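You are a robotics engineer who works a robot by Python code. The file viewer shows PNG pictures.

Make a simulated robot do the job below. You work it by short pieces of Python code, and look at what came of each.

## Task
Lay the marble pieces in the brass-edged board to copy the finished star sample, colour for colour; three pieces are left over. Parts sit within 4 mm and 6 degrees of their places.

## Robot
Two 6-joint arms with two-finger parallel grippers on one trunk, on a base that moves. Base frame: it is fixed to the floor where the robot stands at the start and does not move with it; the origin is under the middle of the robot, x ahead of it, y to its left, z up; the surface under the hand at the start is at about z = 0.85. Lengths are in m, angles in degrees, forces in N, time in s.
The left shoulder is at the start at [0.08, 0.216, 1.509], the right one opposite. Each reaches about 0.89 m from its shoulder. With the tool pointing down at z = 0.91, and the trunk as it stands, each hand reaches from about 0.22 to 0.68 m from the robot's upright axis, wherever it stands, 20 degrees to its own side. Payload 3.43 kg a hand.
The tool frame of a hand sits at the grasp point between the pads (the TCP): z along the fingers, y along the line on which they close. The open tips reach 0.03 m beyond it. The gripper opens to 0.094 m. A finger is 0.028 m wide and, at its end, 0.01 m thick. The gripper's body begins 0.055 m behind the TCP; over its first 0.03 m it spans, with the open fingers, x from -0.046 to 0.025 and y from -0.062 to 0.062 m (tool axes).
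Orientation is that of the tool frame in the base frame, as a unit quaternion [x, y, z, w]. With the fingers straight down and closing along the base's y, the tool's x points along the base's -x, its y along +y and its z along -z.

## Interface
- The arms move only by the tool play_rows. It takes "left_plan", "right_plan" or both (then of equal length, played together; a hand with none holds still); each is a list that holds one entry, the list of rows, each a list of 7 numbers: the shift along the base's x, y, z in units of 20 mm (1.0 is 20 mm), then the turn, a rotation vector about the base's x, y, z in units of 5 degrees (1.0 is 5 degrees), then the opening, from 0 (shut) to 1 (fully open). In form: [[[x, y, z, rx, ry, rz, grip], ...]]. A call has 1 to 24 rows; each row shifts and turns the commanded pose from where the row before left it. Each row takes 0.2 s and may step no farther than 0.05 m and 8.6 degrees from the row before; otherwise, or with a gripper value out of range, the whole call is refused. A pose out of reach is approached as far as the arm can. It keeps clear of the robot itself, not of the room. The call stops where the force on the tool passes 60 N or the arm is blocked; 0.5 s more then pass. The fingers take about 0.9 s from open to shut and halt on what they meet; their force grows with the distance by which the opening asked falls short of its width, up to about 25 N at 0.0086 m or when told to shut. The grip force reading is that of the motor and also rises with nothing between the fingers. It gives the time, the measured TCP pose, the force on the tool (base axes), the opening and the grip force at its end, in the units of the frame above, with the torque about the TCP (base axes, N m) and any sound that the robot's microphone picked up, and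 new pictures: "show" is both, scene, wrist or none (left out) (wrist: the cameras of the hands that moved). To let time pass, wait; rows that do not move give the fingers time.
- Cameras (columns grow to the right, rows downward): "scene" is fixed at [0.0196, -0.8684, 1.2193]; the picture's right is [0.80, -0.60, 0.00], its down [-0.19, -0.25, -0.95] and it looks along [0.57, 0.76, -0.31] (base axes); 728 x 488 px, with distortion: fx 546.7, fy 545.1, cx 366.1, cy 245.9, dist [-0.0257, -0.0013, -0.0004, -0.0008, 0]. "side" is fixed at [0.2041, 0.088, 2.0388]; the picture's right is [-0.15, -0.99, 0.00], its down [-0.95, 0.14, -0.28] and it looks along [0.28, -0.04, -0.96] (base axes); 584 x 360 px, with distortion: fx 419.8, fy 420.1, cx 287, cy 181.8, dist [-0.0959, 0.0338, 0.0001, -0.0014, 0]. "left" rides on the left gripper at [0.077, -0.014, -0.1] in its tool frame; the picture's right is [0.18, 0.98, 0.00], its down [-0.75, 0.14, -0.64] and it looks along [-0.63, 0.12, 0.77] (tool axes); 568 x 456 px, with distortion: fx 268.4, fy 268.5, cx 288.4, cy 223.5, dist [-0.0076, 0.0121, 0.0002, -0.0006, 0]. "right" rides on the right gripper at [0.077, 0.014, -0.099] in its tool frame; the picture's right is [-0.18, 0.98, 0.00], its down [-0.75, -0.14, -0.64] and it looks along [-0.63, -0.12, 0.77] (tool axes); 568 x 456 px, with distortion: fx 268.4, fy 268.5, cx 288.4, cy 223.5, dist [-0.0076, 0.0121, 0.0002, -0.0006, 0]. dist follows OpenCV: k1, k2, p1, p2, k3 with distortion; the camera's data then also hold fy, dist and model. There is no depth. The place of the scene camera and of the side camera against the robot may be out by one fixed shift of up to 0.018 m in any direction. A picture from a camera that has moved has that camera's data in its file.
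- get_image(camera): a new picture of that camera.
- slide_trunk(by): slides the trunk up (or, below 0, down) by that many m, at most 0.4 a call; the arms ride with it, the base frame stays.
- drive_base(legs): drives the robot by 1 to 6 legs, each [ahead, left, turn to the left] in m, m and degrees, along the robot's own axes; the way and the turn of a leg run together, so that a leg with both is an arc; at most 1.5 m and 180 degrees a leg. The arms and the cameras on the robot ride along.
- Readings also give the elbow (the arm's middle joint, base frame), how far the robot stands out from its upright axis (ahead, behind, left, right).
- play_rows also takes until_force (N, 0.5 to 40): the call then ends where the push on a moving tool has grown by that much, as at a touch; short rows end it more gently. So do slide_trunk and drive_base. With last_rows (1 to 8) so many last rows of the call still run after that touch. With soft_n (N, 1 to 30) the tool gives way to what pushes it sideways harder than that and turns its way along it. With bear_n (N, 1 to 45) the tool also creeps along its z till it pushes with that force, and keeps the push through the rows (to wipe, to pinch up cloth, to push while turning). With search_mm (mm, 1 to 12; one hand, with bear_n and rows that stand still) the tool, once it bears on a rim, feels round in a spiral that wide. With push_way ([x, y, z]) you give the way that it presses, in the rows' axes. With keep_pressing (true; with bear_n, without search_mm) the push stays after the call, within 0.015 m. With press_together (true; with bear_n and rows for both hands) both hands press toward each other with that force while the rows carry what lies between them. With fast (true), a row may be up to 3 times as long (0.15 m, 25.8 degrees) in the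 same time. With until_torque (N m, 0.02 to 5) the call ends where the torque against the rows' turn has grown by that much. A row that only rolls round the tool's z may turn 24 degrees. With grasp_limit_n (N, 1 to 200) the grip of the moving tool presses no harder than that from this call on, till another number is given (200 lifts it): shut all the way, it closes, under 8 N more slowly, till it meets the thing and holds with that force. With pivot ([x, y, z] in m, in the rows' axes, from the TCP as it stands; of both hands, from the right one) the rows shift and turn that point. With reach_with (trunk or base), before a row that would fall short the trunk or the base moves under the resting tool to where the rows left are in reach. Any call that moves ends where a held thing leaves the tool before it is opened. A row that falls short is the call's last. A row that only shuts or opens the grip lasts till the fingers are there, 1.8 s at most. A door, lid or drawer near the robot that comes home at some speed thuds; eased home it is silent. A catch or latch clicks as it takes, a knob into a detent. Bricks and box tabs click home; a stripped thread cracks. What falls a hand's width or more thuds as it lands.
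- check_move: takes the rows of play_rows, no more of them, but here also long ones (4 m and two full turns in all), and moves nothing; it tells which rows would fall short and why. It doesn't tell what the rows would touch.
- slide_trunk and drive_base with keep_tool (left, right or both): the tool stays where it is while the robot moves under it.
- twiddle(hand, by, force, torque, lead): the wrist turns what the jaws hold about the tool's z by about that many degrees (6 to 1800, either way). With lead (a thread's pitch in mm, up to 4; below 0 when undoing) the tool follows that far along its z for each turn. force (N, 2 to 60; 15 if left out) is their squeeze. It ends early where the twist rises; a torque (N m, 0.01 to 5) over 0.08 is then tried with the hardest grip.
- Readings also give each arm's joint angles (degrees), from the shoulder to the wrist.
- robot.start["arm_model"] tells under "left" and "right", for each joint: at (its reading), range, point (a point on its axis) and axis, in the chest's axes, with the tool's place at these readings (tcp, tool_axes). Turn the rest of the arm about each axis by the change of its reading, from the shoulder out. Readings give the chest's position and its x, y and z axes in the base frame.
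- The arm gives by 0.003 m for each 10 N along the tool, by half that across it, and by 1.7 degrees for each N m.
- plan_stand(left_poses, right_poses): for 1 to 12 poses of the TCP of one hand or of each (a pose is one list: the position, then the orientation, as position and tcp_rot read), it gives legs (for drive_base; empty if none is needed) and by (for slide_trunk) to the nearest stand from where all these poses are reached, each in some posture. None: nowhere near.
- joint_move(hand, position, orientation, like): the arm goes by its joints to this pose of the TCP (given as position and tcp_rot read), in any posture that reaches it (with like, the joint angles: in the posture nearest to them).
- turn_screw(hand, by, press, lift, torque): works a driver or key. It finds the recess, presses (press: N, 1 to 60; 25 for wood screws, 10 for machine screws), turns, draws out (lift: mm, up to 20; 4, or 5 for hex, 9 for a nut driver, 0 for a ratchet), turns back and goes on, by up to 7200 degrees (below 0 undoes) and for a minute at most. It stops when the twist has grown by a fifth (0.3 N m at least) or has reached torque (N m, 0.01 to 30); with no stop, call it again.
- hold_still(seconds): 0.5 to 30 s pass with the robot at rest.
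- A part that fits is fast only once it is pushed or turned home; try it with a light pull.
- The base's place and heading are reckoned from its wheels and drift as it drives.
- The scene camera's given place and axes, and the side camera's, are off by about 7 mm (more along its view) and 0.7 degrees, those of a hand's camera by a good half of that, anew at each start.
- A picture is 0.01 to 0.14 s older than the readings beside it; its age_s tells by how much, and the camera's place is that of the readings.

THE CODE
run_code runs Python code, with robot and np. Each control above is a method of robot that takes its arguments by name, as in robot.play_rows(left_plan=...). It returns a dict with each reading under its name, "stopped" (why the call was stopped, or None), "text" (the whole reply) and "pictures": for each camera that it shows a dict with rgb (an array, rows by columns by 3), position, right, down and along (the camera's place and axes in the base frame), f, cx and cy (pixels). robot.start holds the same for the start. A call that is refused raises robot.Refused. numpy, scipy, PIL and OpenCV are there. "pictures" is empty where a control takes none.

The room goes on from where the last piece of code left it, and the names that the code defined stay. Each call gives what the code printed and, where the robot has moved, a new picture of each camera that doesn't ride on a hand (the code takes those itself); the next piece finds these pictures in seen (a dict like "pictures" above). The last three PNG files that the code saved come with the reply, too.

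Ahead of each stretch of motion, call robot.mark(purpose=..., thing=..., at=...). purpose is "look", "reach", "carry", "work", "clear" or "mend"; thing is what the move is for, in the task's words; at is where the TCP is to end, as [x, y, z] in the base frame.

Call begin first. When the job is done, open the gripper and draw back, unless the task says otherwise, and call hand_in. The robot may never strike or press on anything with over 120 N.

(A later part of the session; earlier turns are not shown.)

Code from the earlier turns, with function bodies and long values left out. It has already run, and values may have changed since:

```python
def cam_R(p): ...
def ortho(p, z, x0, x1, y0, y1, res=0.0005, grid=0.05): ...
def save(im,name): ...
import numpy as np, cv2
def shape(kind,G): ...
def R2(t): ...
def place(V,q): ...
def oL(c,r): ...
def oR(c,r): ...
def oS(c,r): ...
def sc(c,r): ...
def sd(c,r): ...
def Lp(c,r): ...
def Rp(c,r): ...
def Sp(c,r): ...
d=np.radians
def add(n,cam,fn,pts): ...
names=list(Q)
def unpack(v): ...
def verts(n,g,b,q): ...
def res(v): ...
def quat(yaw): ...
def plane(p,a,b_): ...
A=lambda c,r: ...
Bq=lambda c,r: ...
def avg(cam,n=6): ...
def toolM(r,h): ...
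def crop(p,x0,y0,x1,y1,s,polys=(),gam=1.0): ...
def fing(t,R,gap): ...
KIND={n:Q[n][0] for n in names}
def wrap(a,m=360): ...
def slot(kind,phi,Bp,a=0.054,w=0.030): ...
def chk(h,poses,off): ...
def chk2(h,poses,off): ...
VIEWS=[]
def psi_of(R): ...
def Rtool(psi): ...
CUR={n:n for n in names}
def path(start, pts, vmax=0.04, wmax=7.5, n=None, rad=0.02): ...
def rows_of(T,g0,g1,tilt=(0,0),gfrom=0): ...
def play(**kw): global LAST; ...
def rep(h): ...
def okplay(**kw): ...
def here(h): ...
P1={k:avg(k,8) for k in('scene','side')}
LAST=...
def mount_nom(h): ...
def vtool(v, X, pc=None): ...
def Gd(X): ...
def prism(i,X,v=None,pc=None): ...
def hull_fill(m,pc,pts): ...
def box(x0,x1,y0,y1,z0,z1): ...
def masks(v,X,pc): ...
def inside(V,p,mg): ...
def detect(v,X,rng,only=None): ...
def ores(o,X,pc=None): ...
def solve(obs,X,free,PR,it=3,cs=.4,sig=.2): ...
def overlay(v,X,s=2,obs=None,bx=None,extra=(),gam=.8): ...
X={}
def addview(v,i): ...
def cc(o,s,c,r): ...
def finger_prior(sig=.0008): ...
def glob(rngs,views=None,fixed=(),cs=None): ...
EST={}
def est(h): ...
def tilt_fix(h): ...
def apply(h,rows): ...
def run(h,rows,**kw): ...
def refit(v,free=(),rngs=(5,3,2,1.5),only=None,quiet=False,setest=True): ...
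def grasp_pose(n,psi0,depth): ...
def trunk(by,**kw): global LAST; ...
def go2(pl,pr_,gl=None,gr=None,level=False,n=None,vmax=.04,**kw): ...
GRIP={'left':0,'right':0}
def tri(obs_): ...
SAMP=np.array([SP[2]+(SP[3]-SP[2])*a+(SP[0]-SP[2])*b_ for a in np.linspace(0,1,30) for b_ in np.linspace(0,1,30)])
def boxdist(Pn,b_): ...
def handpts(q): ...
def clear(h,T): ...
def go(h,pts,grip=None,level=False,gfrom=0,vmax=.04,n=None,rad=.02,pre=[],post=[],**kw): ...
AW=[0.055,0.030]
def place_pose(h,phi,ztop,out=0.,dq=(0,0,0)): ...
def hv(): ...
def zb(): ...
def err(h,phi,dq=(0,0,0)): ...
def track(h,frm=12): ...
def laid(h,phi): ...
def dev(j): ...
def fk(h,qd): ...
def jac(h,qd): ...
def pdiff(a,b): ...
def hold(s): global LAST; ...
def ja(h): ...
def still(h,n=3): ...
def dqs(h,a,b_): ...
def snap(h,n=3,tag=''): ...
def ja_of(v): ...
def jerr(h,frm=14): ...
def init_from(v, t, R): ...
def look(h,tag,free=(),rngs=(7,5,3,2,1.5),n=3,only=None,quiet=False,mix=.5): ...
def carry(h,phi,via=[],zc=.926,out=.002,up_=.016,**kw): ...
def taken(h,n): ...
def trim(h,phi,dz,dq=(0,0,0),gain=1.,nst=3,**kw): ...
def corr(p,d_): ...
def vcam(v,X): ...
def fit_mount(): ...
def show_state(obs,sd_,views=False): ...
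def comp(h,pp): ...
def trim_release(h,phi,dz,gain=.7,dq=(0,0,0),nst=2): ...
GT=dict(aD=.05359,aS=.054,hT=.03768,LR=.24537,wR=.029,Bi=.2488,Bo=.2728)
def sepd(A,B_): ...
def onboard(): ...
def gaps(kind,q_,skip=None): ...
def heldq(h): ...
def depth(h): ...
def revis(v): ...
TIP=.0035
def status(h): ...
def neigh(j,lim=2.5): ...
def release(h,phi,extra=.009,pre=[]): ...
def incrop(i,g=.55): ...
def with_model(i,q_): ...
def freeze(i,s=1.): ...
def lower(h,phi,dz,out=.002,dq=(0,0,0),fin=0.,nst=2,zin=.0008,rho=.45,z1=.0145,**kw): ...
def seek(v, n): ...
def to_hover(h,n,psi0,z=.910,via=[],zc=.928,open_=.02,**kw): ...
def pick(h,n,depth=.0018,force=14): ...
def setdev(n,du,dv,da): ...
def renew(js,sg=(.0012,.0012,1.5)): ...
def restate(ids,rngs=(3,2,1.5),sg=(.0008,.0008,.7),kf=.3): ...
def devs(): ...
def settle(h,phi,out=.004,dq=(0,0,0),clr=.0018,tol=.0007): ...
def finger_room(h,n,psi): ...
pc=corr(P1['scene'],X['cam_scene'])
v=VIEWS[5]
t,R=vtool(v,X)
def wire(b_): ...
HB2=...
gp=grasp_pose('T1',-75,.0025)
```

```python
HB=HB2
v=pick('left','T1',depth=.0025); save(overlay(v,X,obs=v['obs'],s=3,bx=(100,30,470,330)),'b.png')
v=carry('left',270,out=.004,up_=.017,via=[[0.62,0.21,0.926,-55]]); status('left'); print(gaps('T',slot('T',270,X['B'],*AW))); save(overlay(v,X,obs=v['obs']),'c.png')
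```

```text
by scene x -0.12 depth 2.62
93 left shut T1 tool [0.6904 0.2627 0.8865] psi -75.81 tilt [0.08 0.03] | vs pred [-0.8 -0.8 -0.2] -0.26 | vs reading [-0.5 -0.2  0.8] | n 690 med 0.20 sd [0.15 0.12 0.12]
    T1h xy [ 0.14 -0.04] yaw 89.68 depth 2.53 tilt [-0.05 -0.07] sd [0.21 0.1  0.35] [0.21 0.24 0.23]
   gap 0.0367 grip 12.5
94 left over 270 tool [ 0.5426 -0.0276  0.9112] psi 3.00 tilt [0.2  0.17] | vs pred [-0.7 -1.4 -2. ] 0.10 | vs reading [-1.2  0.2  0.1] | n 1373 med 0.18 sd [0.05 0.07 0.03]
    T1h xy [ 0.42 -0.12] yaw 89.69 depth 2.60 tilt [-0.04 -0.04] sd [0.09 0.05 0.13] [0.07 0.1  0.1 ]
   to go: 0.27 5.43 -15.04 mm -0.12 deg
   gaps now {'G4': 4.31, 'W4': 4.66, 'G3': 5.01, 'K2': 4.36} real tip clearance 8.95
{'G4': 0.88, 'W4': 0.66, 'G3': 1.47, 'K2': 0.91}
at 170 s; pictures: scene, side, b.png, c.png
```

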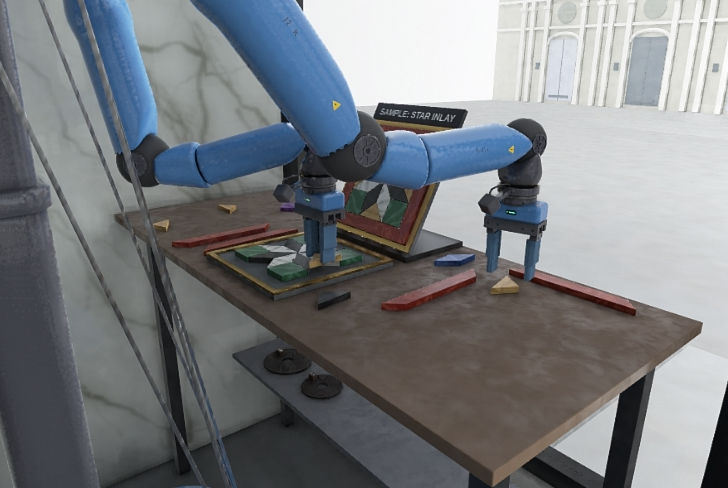

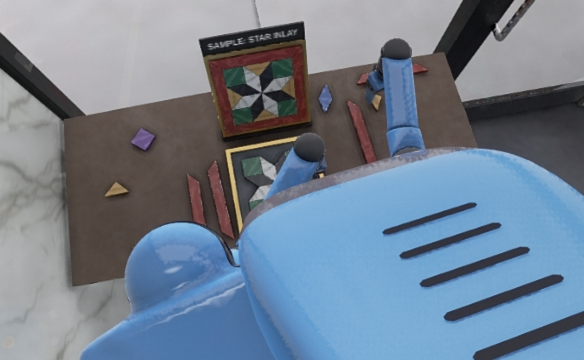

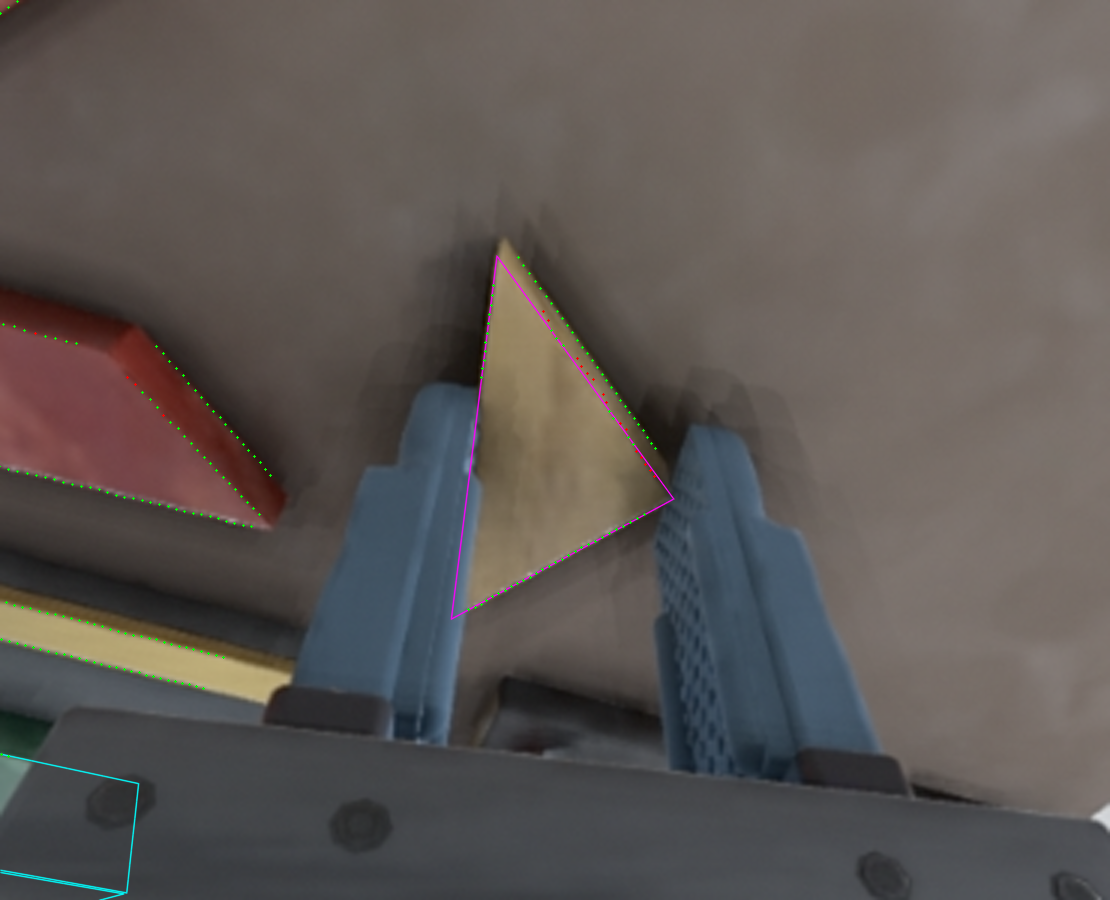

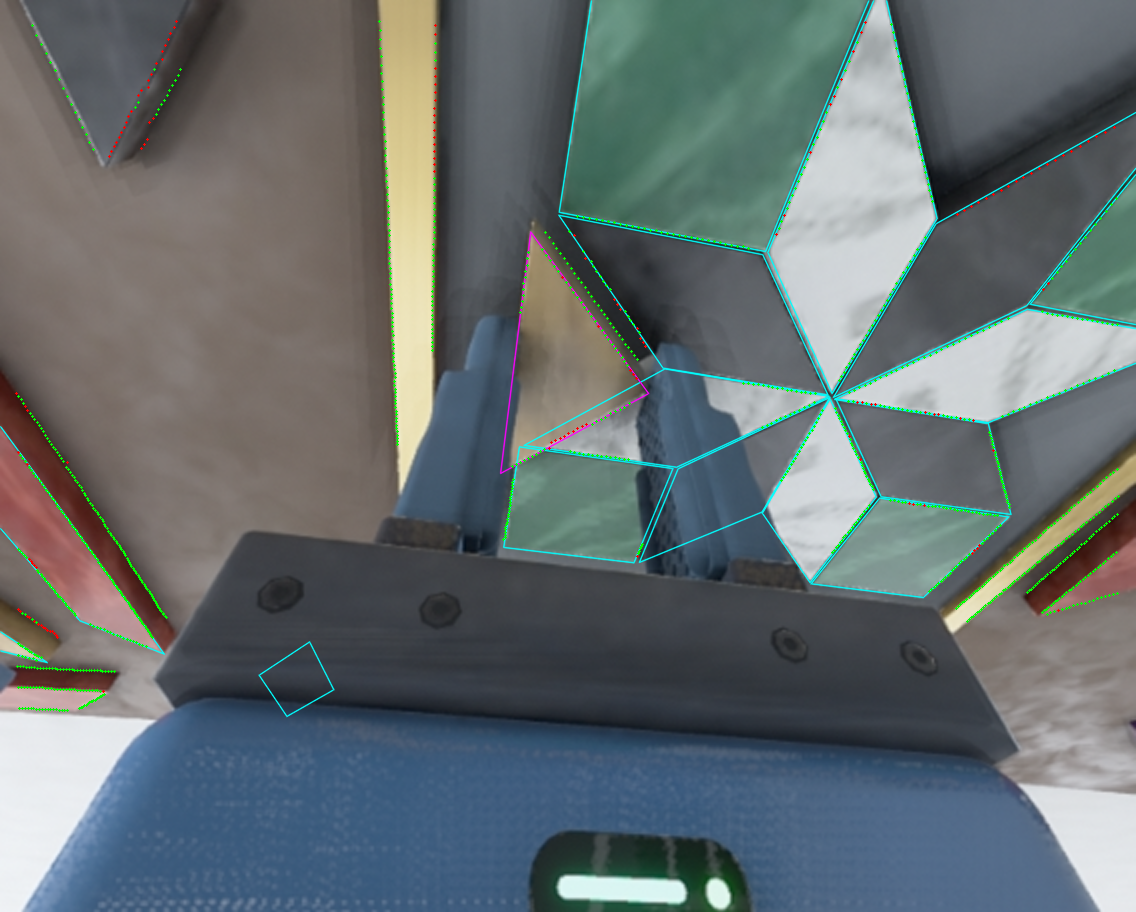

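```python
v=settle('left',270,dq=(-.0002,.0001,0)); save(overlay(v,X,obs=v['obs']),'a.png')
v=to_hover('left','T3',68,via=[[0.50,0.25,0.928,35]]); save(overlay(v,X,obs=v['obs'],s=3,bx=(100,30,470,330)),'b.png')
v=pick('right','T4',depth=.002)
v=carry('right',90,out=.004,up_=.017,via=[[0.63,-0.14,0.926,12]]); status('right'); print(gaps('T',slot('T',90,X['B'],*AW))); save(overlay(v,X,obs=v['obs']),'c.png')
```

```text
comp [-0.33 -0.62  0.    0.  ]
95 left down 270 tool [ 0.542  -0.0229  0.9063] psi 2.94 tilt [0.17 0.22] | vs pred [-0.3 -0.1  2.2] 0.06 | vs reading [-1.2  0.   0.1] | n 1268 med 0.18 sd [0.04 0.06 0.03]
    T1h xy [ 0.34 -0.09] yaw 89.70 depth 2.61 tilt [-0.04 -0.06] sd [0.09 0.05 0.12] [0.07 0.1  0.1 ]
   to go: 0.73 0.72 -10.10 mm -0.07 deg
   cmd dq [ 0.58 -0.66 -0.52  0.    1.19 -0.69] excess [-0.06  0.05  0.34 -0.03 -0.44  0.11]
   t 172.0 [-37.8, 2.6, 0.0, 102.1, -0.3, -104.7, 40.8] F [-0.2, -0.8, -1.1]
   gaps now {'G4': 1.72, 'W4': 1.57, 'G3': 1.22, 'K2': 0.62} real tip clearance 3.98
by hand [0.78 0.76 0.09]
96 left let go T1b tool [ 0.5436 -0.0215  0.9053] psi 2.97 tilt [0.18 0.22] | vs pred [1.1 0.8 0.7] 0.07 | vs reading [ 0.1 -0.2  0.5] | n 1276 med 0.16 sd [0.05 0.08 0.04]
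after [1.06 0.98 0.11]
   cmd dq [ 0.11 -0.02 -0.28  0.    0.3  -0.15] excess [ 0.2   0.07  0.04 -0.   -0.1  -0.13]
W2@22 (-0.3,0.1) 0.2°; K3@67 (-0.2,1.1) 0.2°; W1@112 (1.1,0.6) 0.2°; K1@157 (1.0,0.2) 0.6°; W3@202 (-0.1,0.5) -0.1°; K2@247 (0.1,0.1) -0.0°; W4@292 (-0.5,1.6) -0.2°; K4@337 (-0.7,0.6) 0.2°; G1@45 (-0.0,0.5) -0.5°; G2@135 (0.7,0.2) -0.5°; G3@225 (0.2,0.7) 0.4°; G4@315 (-0.7,-0.4) -0.0°; T1@270 (1.1,1.0) 0.1°
Traceback (most recent call last):
  File "code56", line 16, in to_hover
    go(h,[np.r_[e[:2],zc,e[3]]]+via+[np.r_[gp[:2],zc,gp[3]],np.r_[gp[:2],z,gp[3]]],grip=(WID[KIND[n]]+open_)/.094,gfrom=3,rad=.025,level=True,**kw)
    ~~^^^^^^^^^^^^^^^^^^^^^^^^^^^^^^^^^^^^^^^^^^^^^^^^^^^^^^^^^^^^^^^^^^^^^^^^^^^^^^^^^^^^^^^^^^^^^^^^^^^^^^^^^^^^^^^^^^^^^^^^^^^^^^^^^^^^^^^^^^^^^
  File "code19", line 29, in go
    return run(h,pre+rows_of(T,pre[-1][6] if pre else GRIP[h],g1,tilt_fix(h) if level else (0,0),gfrom)+post,**kw)
  File "code16", line 16, in run
    r=okplay(**{h+'_plan':[rows]},**kw); apply(h,rows); return r
  File "code12", line 4, in okplay
    if 'short' in t: raise RuntimeError(t)
                     ^^^^^^^^^^^^^^^^^^^^^
RuntimeError: left hand would fall short: row 12, 13, 14, 15, 16, 17 (row 12: the arm would meet the robot's body; short by 0.013 m and 2.0 degrees; another posture of the arm reaches the last pose; with reach_with the robot looks for a place from which the rows are in reach)
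at 174 s; pictures: scene, side, a.png
```

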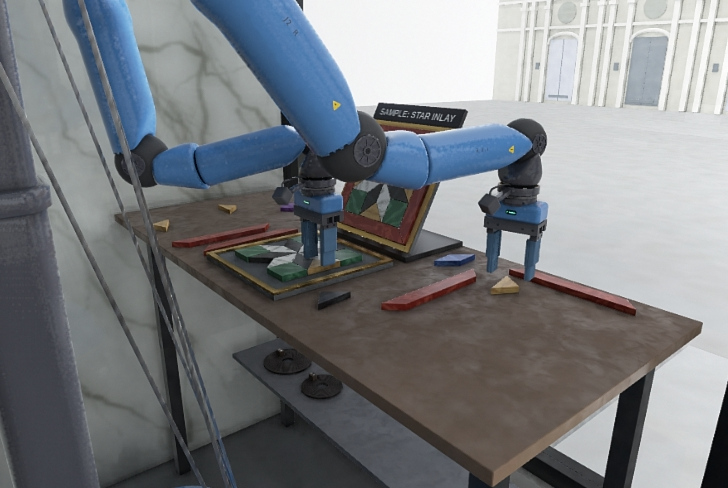

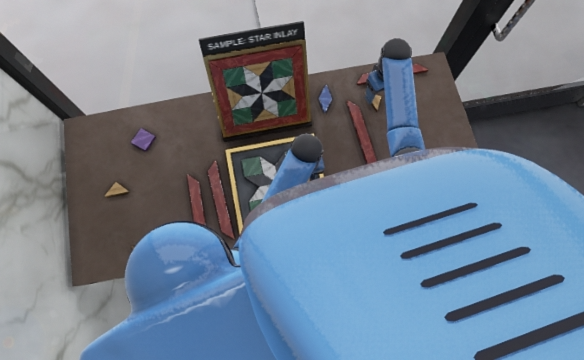

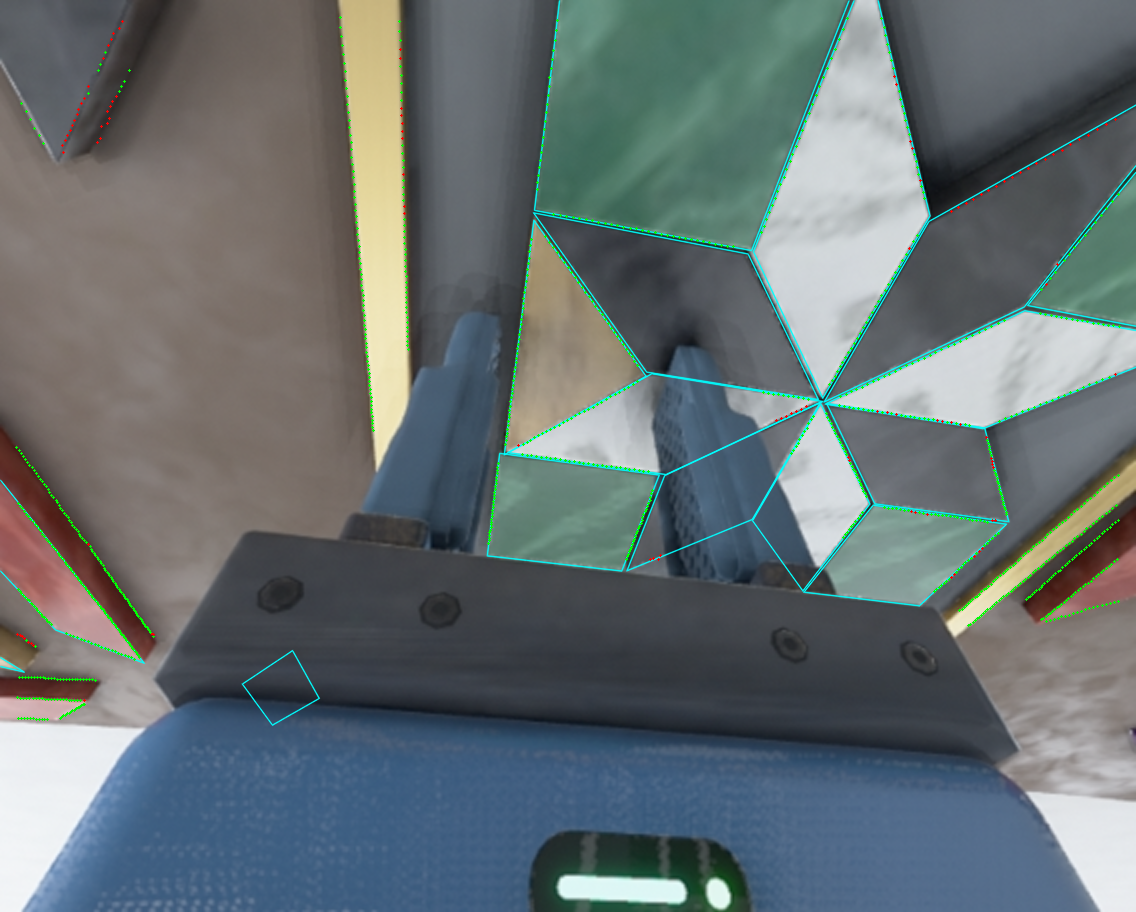

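```python
def settle(h,phi,out=.004,dq=(0,0,0),clr=.0018,tol=.0008):
    e=lower(h,phi,depth(h)+TIP+clr,out=out,dq=dq,until_force=4); status(h); g_=.45 if h=='left' else .65
    if LAST['stopped']: raise RuntimeError('force stop')
    if np.hypot(*e[:2])>.0016: e=trim(h,phi,depth(h)+TIP+.0016,dq=dq,gain=.7,nst=2); status(h)
    if np.hypot(*e[:2])>.0016: raise RuntimeError('still off')
    c_=EST[h][0][2]-.03-TIP-zb()
    if np.hypot(*e[:2])<tol and .0005<c_<.0033: v=release(h,phi)
    else: v=trim_release(h,phi,depth(h)+TIP+.0014,gain=g_,dq=dq)
    devs(); return v
v=to_hover('left','T3',68,via=[[0.535,0.30,0.928,35],[0.48,0.43,0.928,55]]); save(overlay(v,X,obs=v['obs'],s=3,bx=(100,30,470,330)),'b.png')
v=pick('right','T4',depth=.002); save(overlay(v,X,obs=v['obs'],s=3,bx=(100,30,470,330)),'a.png')
v=carry('right',90,out=.004,up_=.017,via=[[0.63,-0.14,0.926,12]]); status('right'); print(gaps('T',slot('T',90,X['B'],*AW))); save(overlay(v,X,obs=v['obs']),'c.png')
```

```text
97 left over T3 tool [0.3895 0.4674 0.9091] psi 67.78 tilt [-0.31 -0.1 ] | vs pred [ 0.3 -1.3 -0.9] -0.12 | vs reading [-1.1 -0.8  1.4] | n 235 med 0.08 sd [0.44 0.35 0.4 ]
   seek T3 131 [ 0. -0.]
   grasp delta [-0.0002  0.0008 -0.025   0.086 ]
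98 right over T4 tool [ 0.7697 -0.2956  0.9103] psi 18.22 tilt [-0.22  0.17] | vs pred [ 0.3 -0.1 -0.4] -0.03 | vs reading [-2.6  0.1  0.3] | n 667 med 0.19 sd [0.15 0.22 0.16]
   seek T4 130 [-0. -0.]
   by scene x 0.59 depth 1.85
99 right shut T4 tool [ 0.7707 -0.2951  0.8873] psi 18.78 tilt [-0.01 -0.08] | vs pred [-0.2  0.2  0.2] 0.34 | vs reading [-2.   0.  -0.5] | n 501 med 0.19 sd [0.17 0.22 0.24]
    T4h xy [ 0.55 -0.56] yaw -90.00 depth 1.98 tilt [ 0.03 -0.1 ] sd [0.15 0.08 0.31] [0.19 0.24 0.23]
   gap 0.0368 grip 15.0
100 right over 90 tool [0.5373 0.1315 0.9135] psi 2.27 tilt [ 0.09 -0.26] | vs pred [ 1.5  0.5 -0.3] -0.30 | vs reading [-1.7  0.7  0.9] | n 1069 med 0.21 sd [0.06 0.08 0.04]
    T4h xy [ 0.7  -0.55] yaw -90.01 depth 2.01 tilt [ 0.03 -0.08] sd [0.09 0.04 0.12] [0.07 0.1  0.1 ]
   to go: -1.45 -4.50 -16.71 mm 0.31 deg
   gaps now {'G2': 4.93, 'W1': 3.88, 'G1': 2.43, 'K3': 1.52} real tip clearance 11.20
{'G2': 0.76, 'W1': -0.29, 'G1': 1.88, 'K3': -0.13}
at 185 s; pictures: scene, side, b.png, a.png, c.png
```

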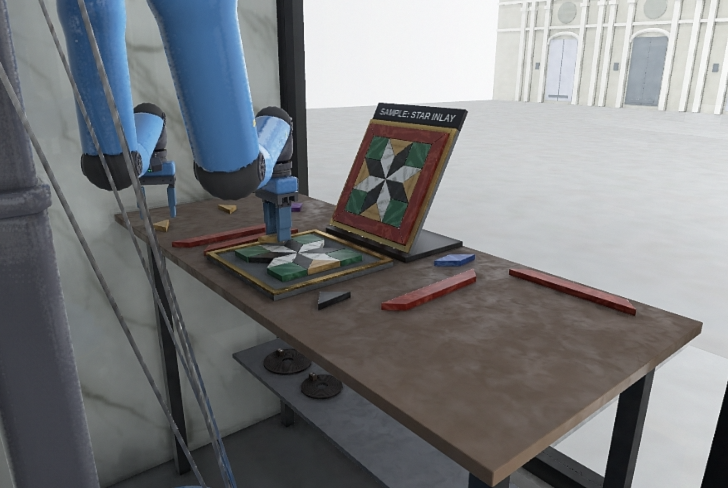

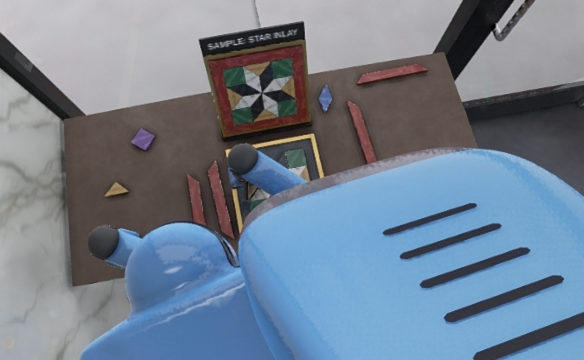

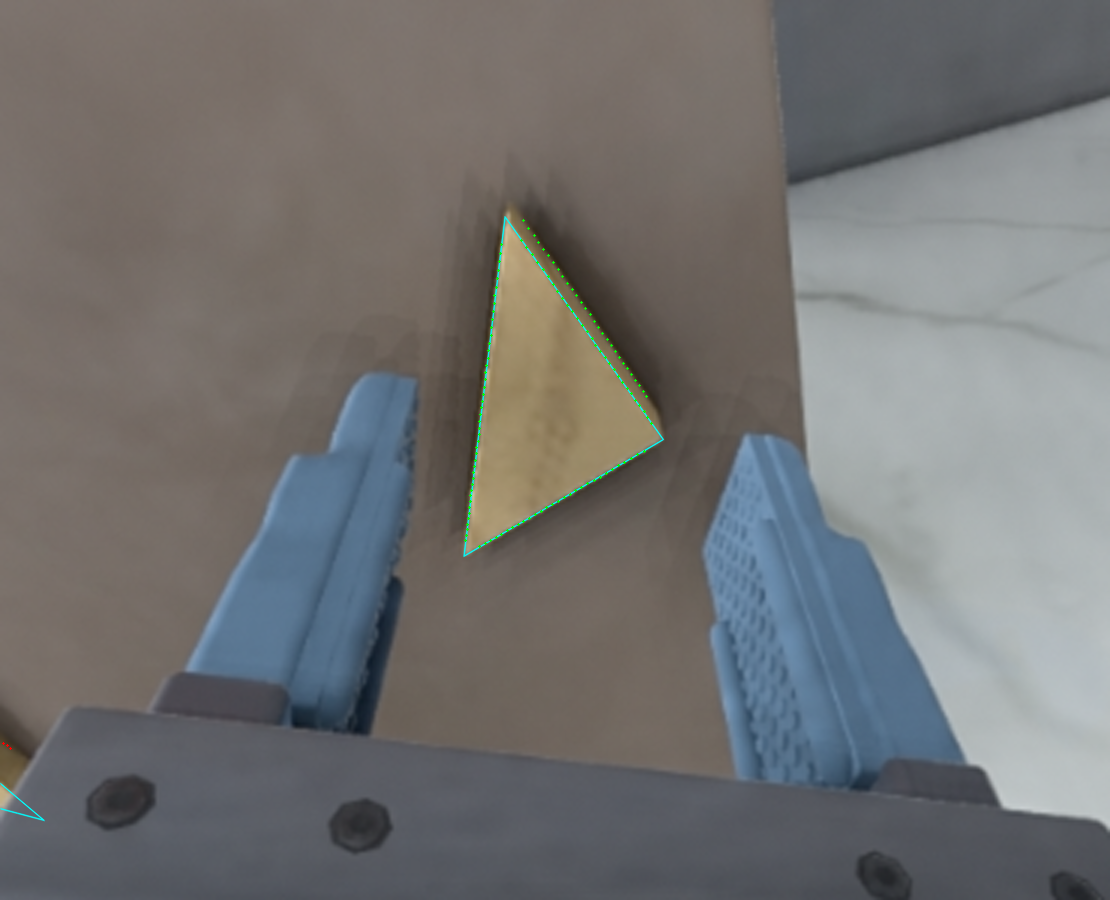

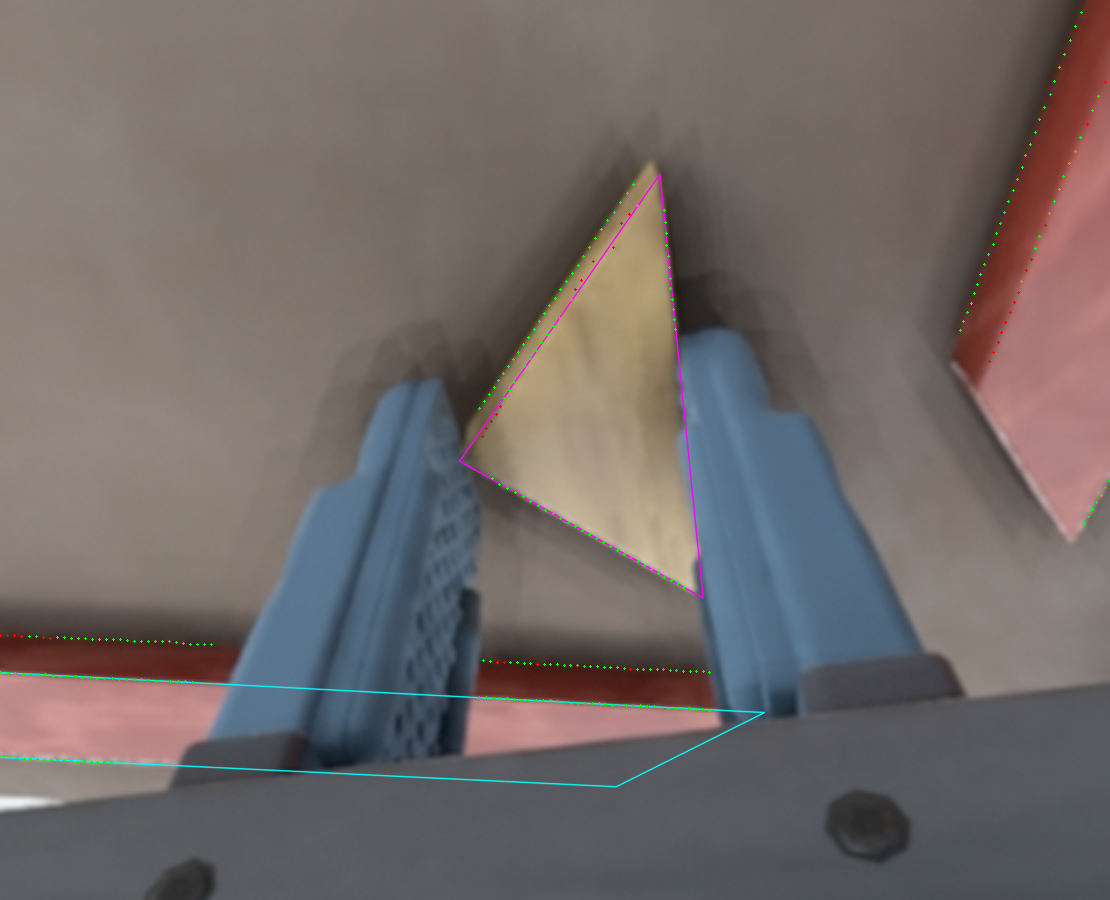

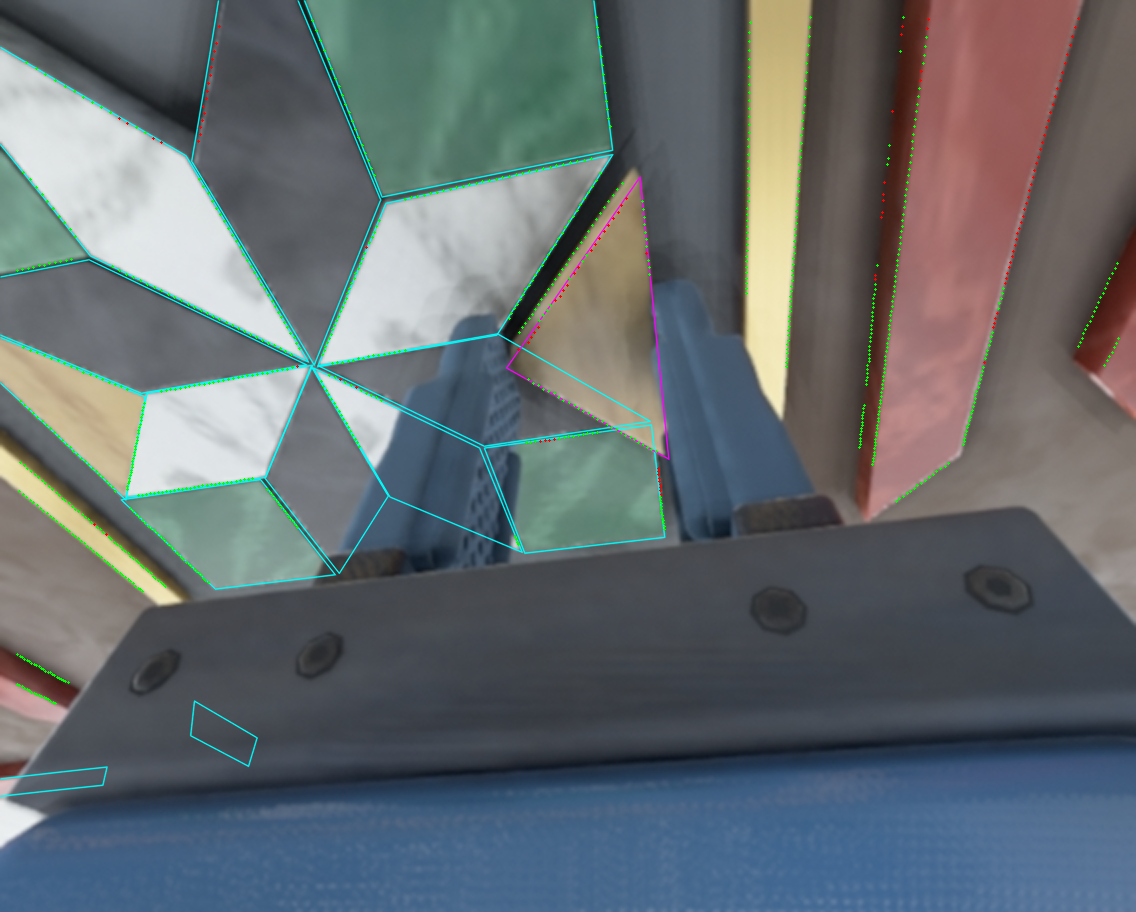

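```python
v=settle('right',90,dq=(.0001,.0003,0),out=.0045); save(overlay(v,X,obs=v['obs']),'a.png')
v=to_hover('right','R3',6); save(overlay(v,X,obs=v['obs']),'b.png'); print(finger_room('right','R3',6))
v=pick('left','T3',depth=.0022)
v=carry('left',0,out=.004,up_=.017,via=[[0.48,0.43,0.926,72],[0.56,0.28,0.926,82]]); status('left'); print(gaps('T',slot('T',0,X['B'],*AW))); save(overlay(v,X,obs=v['obs']),'c.png')
```

```text
comp [0.67 0.22 0.   0.  ]
101 right down 90 tool [0.5366 0.1282 0.9044] psi 2.79 tilt [ 0.11 -0.23] | vs pred [-0.   0.7  0.3] 0.21 | vs reading [-1.5  0.8 -1.2] | n 987 med 0.23 sd [0.06 0.08 0.04]
    T4h xy [ 0.48 -0.58] yaw -90.02 depth 2.06 tilt [ 0.03 -0.12] sd [0.1  0.04 0.12] [0.07 0.1  0.1 ]
   to go: -0.40 -0.86 -7.61 mm -0.20 deg
   cmd dq [ 0.25 -0.68 -0.71  0.    1.39 -0.56] excess [-0.06  0.06 -0.05 -0.    0.02 -0.15]
   t 186.4 [-51.1, 16.5, 0.0, 83.8, -0.1, -100.3, 48.1] F [0.4, 0.1, -0.2]
   gaps now {'G2': 1.51, 'W1': 0.91, 'G1': 1.35, 'K3': 0.3} real tip clearance 2.05
by hand [-0.44  0.54  0.39]
102 right let go T4b tool [0.5358 0.1277 0.9038] psi 2.91 tilt [ 0.12 -0.26] | vs pred [-0.5  0.1 -0.1] 0.25 | vs reading [-1.4 -0.7  0.1] | n 962 med 0.18 sd [0.08 0.1  0.06]
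after [-0.12  1.34  1.08]
   cmd dq [ 0.02 -0.1   0.07  0.    0.03  0.11] excess [-0.07 -0.03  0.02 -0.03 -0.01 -0.18]
W2@22 (-0.3,0.1) 0.2°; K3@67 (-0.2,1.1) 0.2°; W1@112 (0.7,0.6) 0.5°; K1@157 (1.0,0.2) 0.6°; W3@202 (-0.1,0.5) -0.1°; K2@247 (0.1,0.1) -0.0°; W4@292 (-0.5,1.6) -0.2°; K4@337 (-0.7,0.6) 0.2°; G1@45 (-0.1,1.0) -0.4°; G2@135 (0.7,0.1) -0.3°; G3@225 (0.2,0.7) 0.4°; G4@315 (-0.7,-0.4) -0.0°; T4@90 (-0.1,1.3) 1.1°; T1@270 (1.1,1.0) 0.1°
103 right over R3 tool [ 0.658  -0.2279  0.9105] psi 4.79 tilt [-0.21  0.41] | vs pred [0.1 0.1 0.5] -0.46 | vs reading [ 0.2  2.1 -0.6] | n 211 med 0.15 sd [0.58 0.59 0.54]
   seek R3 211 [-0.  0.]
   grasp delta [-0.0002  0.0014 -0.0263  0.6064]
{}
104 left over T3 tool [0.3895 0.4676 0.9094] psi 67.78 tilt [-0.31 -0.05] | vs pred [-0.1  0.3  0.3] -0.01 | vs reading [-1.1 -0.9  1.5] | n 235 med 0.07 sd [0.44 0.35 0.39]
   seek T3 131 [ 0. -0.]
   by scene x -0.35 depth 1.97
105 left shut T3 tool [0.39   0.4682 0.8872] psi 67.80 tilt [ 0.42 -0.03] | vs pred [0.5 0.7 0.6] -0.08 | vs reading [-1.5 -1.   1.3] | n 201 med 0.08 sd [0.5  0.36 0.54]
    T3h xy [-0.54 -0.08] yaw 89.92 depth 1.93 tilt [0.02 0.04] sd [0.17 0.08 0.32] [0.18 0.24 0.22]
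   gap 0.0369 grip 14.8
106 left over 0 tool [0.6168 0.0553 0.9139] psi 92.54 tilt [-0.45 -0.03] | vs pred [-1.4 -0.8 -0. ] -0.11 | vs reading [ 0.4 -1.3  0.5] | n 926 med 0.19 sd [0.09 0.11 0.07]
    T3h xy [-0.56 -0.03] yaw 89.91 depth 1.93 tilt [0.02 0.04] sd [0.09 0.05 0.12] [0.07 0.1  0.1 ]
   to go: -2.55 0.68 -16.99 mm 0.12 deg
   gaps now {'K4': 1.83, 'W2': 3.29, 'G4': 2.93, 'G1': 4.21} real tip clearance 11.55
{'K4': 0.85, 'W2': 1.13, 'G4': 2.11, 'G1': 2.55}
at 197 s; pictures: scene, side, a.png, b.png, c.png
```

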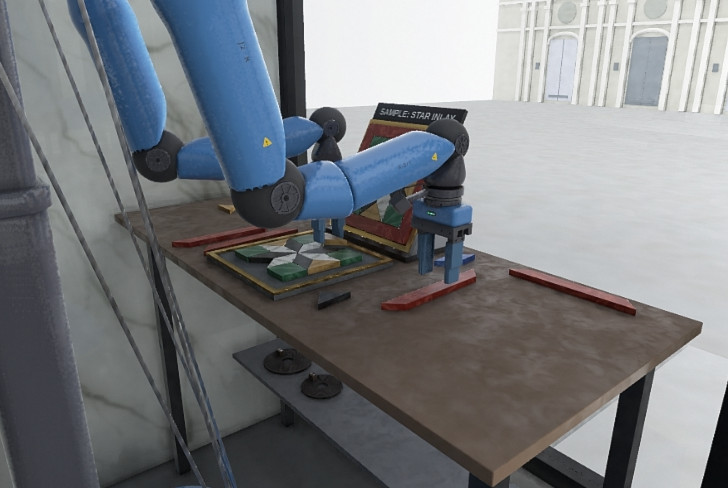

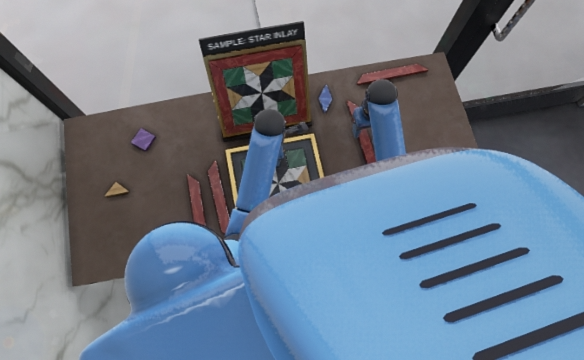

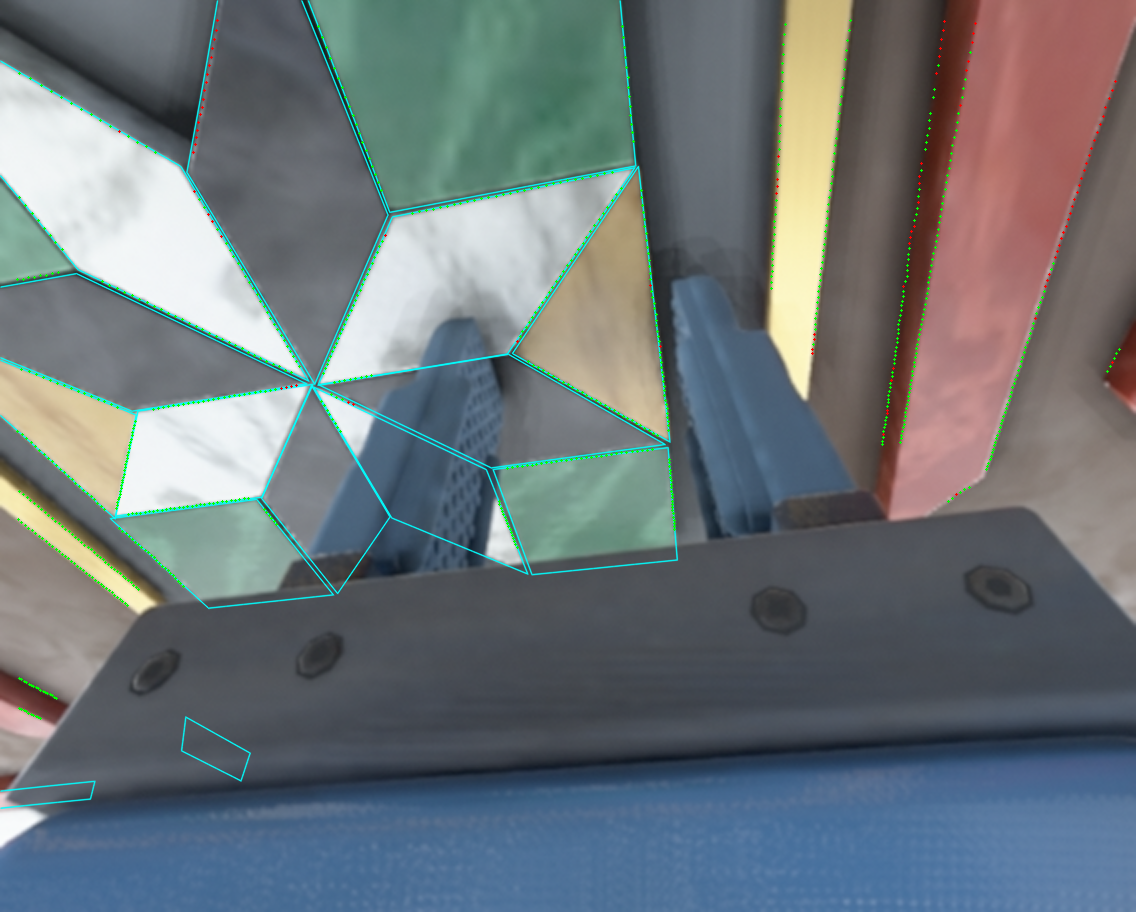

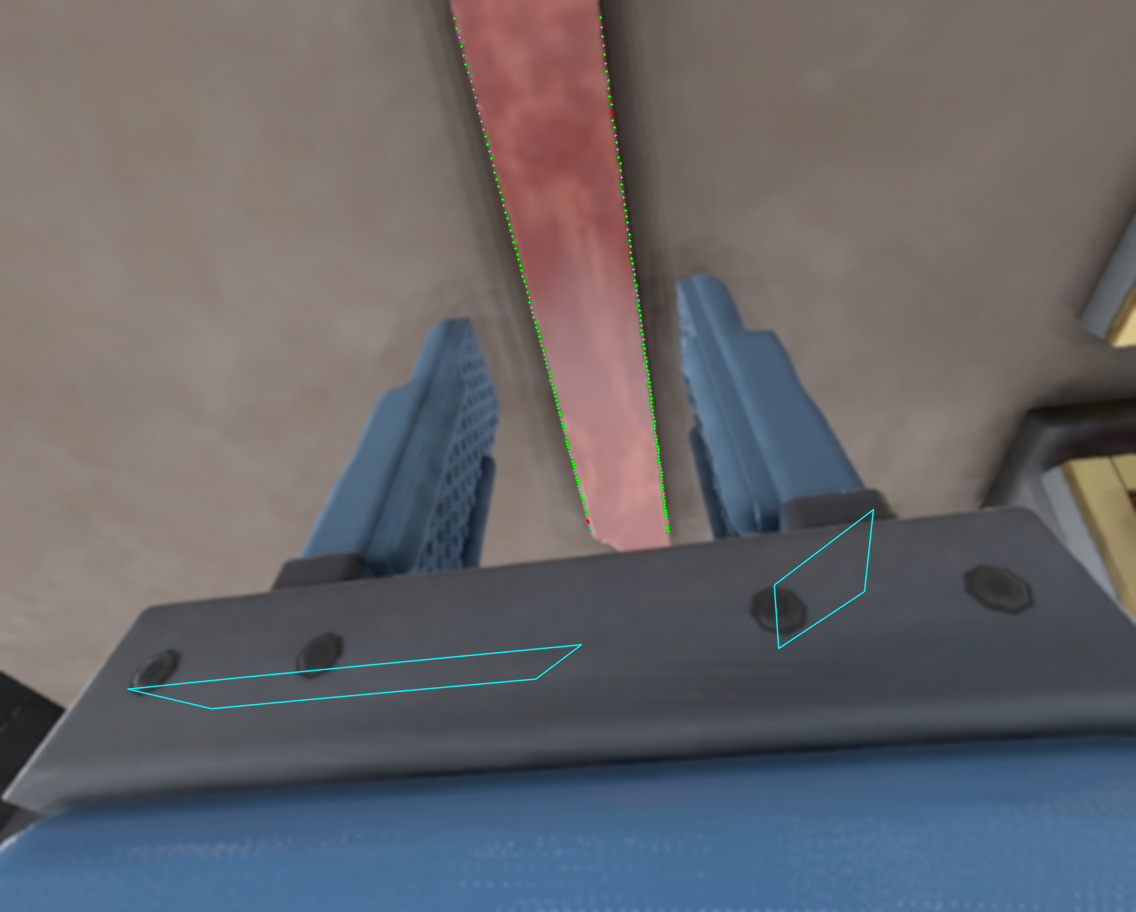

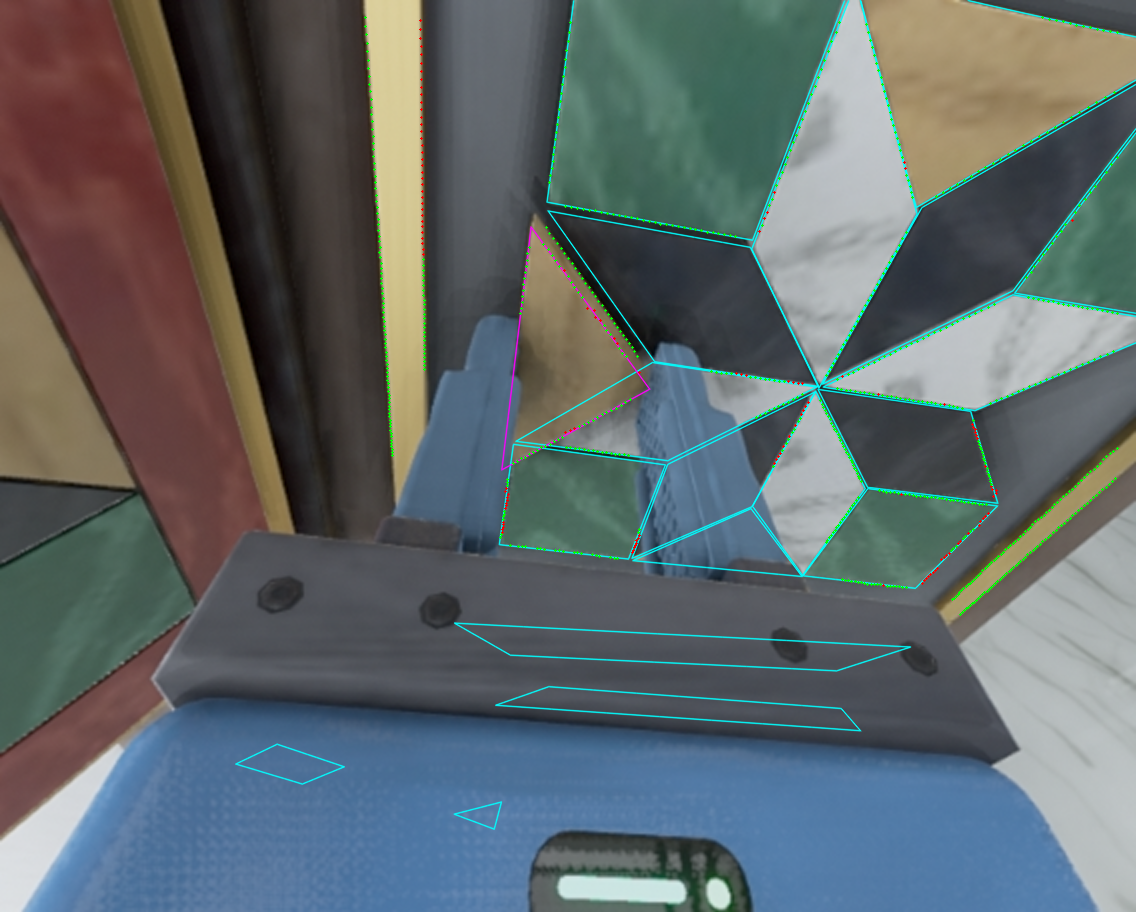

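```python
restate([102,106],sg=(.0006,.0006,.6)); err('left',0)
v=settle('left',0,dq=(-.0003,.0001,0)); save(overlay(v,X,obs=v['obs']),'a.png')
v=to_hover('left','T2',91); save(overlay(v,X,obs=v['obs'],s=3,bx=(100,30,470,330)),'b.png'); print(finger_room('left','T2',91))
v=pick('left','T2',depth=.0022)
v=carry('left',180,out=.004,up_=.017,via=[[0.53,0.2,0.926,92]]); status('left'); print(gaps('T',slot('T',180,X['B'],*AW))); save(overlay(v,X,obs=v['obs']),'c.png')
```

```text
W2@22 (-0.9,-0.4) 0.1°; K3@67 (-0.2,1.1) 0.2°; W1@112 (0.6,0.3) 0.3°; K1@157 (1.0,0.2) 0.6°; W3@202 (-0.2,0.2) -0.3°; K2@247 (0.1,0.1) -0.0°; W4@292 (-1.0,1.1) -0.1°; K4@337 (-0.7,0.6) 0.2°; G1@45 (-0.2,0.6) -0.4°; G2@135 (1.2,-0.1) -0.3°; G3@225 (-0.2,0.7) 0.3°; G4@315 (-1.0,-0.8) 0.1°; T4@90 (0.1,1.1) 1.0°; T1@270 (0.5,0.7) 0.4°
med 0.14
   to go: -2.38 1.19 -17.21 mm 0.25 deg
   comp [-0.71 -0.6   0.09  0.  ]
107 left down 0 tool [0.615  0.0551 0.9029] psi 92.91 tilt [-0.47 -0.1 ] | vs pred [ 1.8 -0.4 -1.3] 0.25 | vs reading [-0.2 -2.6  0.5] | n 820 med 0.14 sd [0.09 0.1  0.06]
    T3h xy [-0.48 -0.07] yaw 89.90 depth 1.91 tilt [0.01 0.04] sd [0.09 0.05 0.13] [0.07 0.1  0.1 ]
   to go: -1.09 0.93 -6.04 mm -0.24 deg
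   cmd dq [-0.09 -0.72 -0.89  0.    1.61  0.33] excess [ 0.07  0.29 -0.59  0.05  0.24  0.2 ]
   t 199.2 [-21.8, 6.4, 0.0, 96.9, 0.3, -103.8, 114.8] F [-0.6, -0.1, -0.5]
   gaps now {'K4': 0.68, 'W2': 2.24, 'G4': 2.32, 'G1': 2.96} real tip clearance 0.63
by hand [ 0.12 -0.31  0.19]
108 left let go T3b tool [0.6146 0.0556 0.9043] psi 92.88 tilt [-0.48 -0.07] | vs pred [0.1 0.2 1. ] 0.07 | vs reading [-0.6 -1.3  0.7] | n 821 med 0.15 sd [0.11 0.13 0.07]
after [-1.67 -0.01  0.08]
   cmd dq [ 0.03 -0.09  0.17 -0.   -0.08 -0.14] excess [ 0.01  0.03  0.15 -0.02 -0.2   0.06]
W2@22 (-1.3,-0.5) 0.3°; K3@67 (-0.2,1.1) 0.2°; W1@112 (0.6,0.3) 0.3°; K1@157 (1.0,0.2) 0.6°; W3@202 (-0.2,0.2) -0.3°; K2@247 (0.1,0.1) -0.0°; W4@292 (-1.0,1.1) -0.1°; K4@337 (-0.7,0.6) 0.2°; G1@45 (-0.2,0.6) -0.4°; G2@135 (1.2,-0.1) -0.3°; G3@225 (-0.2,0.7) 0.3°; G4@315 (-1.1,-0.9) 0.1°; T3@0 (-1.7,-0.0) 0.1°; T4@90 (0.1,1.1) 1.0°; T1@270 (0.5,0.7) 0.4°
109 left over T2 tool [0.6022 0.5341 0.9115] psi 92.34 tilt [-0.11 -0.09] | vs pred [0.4 1.3 1.5] -0.07 | vs reading [ 0.6 -2.7  2.4] | n 131 med 0.25 sd [0.58 0.5  0.5 ]
   seek T2 121 [ 0.1 -0.1]
   grasp delta [-0.0005 -0.0012 -0.0273  0.1303]
{}
   by scene x -1.49 depth 3.80
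110 left shut T2 tool [0.6022 0.5344 0.8853] psi 92.52 tilt [ 0.3  -0.26] | vs pred [ 0.2  0.9 -2.2] 0.05 | vs reading [-0.  -1.4  0.1] | n 106 med 0.16 sd [0.7 0.7 0.7]
    T2h xy [-1.6  -0.13] yaw -89.87 depth 2.83 tilt [-0.01  0.06] sd [0.21 0.08 0.3 ] [0.14 0.24 0.23]
   gap 0.0369 grip 15.1
111 left over 180 tool [0.4599 0.0483 0.9127] psi 92.30 tilt [0.01 0.32] | vs pred [-1.5 -1.9 -0.3] -0.14 | vs reading [ 0.1 -1.3 -1.1] | n 1015 med 0.20 sd [0.09 0.07 0.07]
    T2h xy [-1.48 -0.11] yaw -89.87 depth 2.80 tilt [-0.03  0.09] sd [0.1  0.05 0.12] [0.07 0.1  0.1 ]
   to go: 5.51 1.93 -16.69 mm 0.14 deg
   gaps now {'W3': 3.36, 'G3': 3.47} real tip clearance 10.39
{'K1': 1.39, 'W3': 0.4, 'G3': 1.19, 'G2': 1.92}
at 211 s; pictures: scene, side, a.png, b.png, c.png
```

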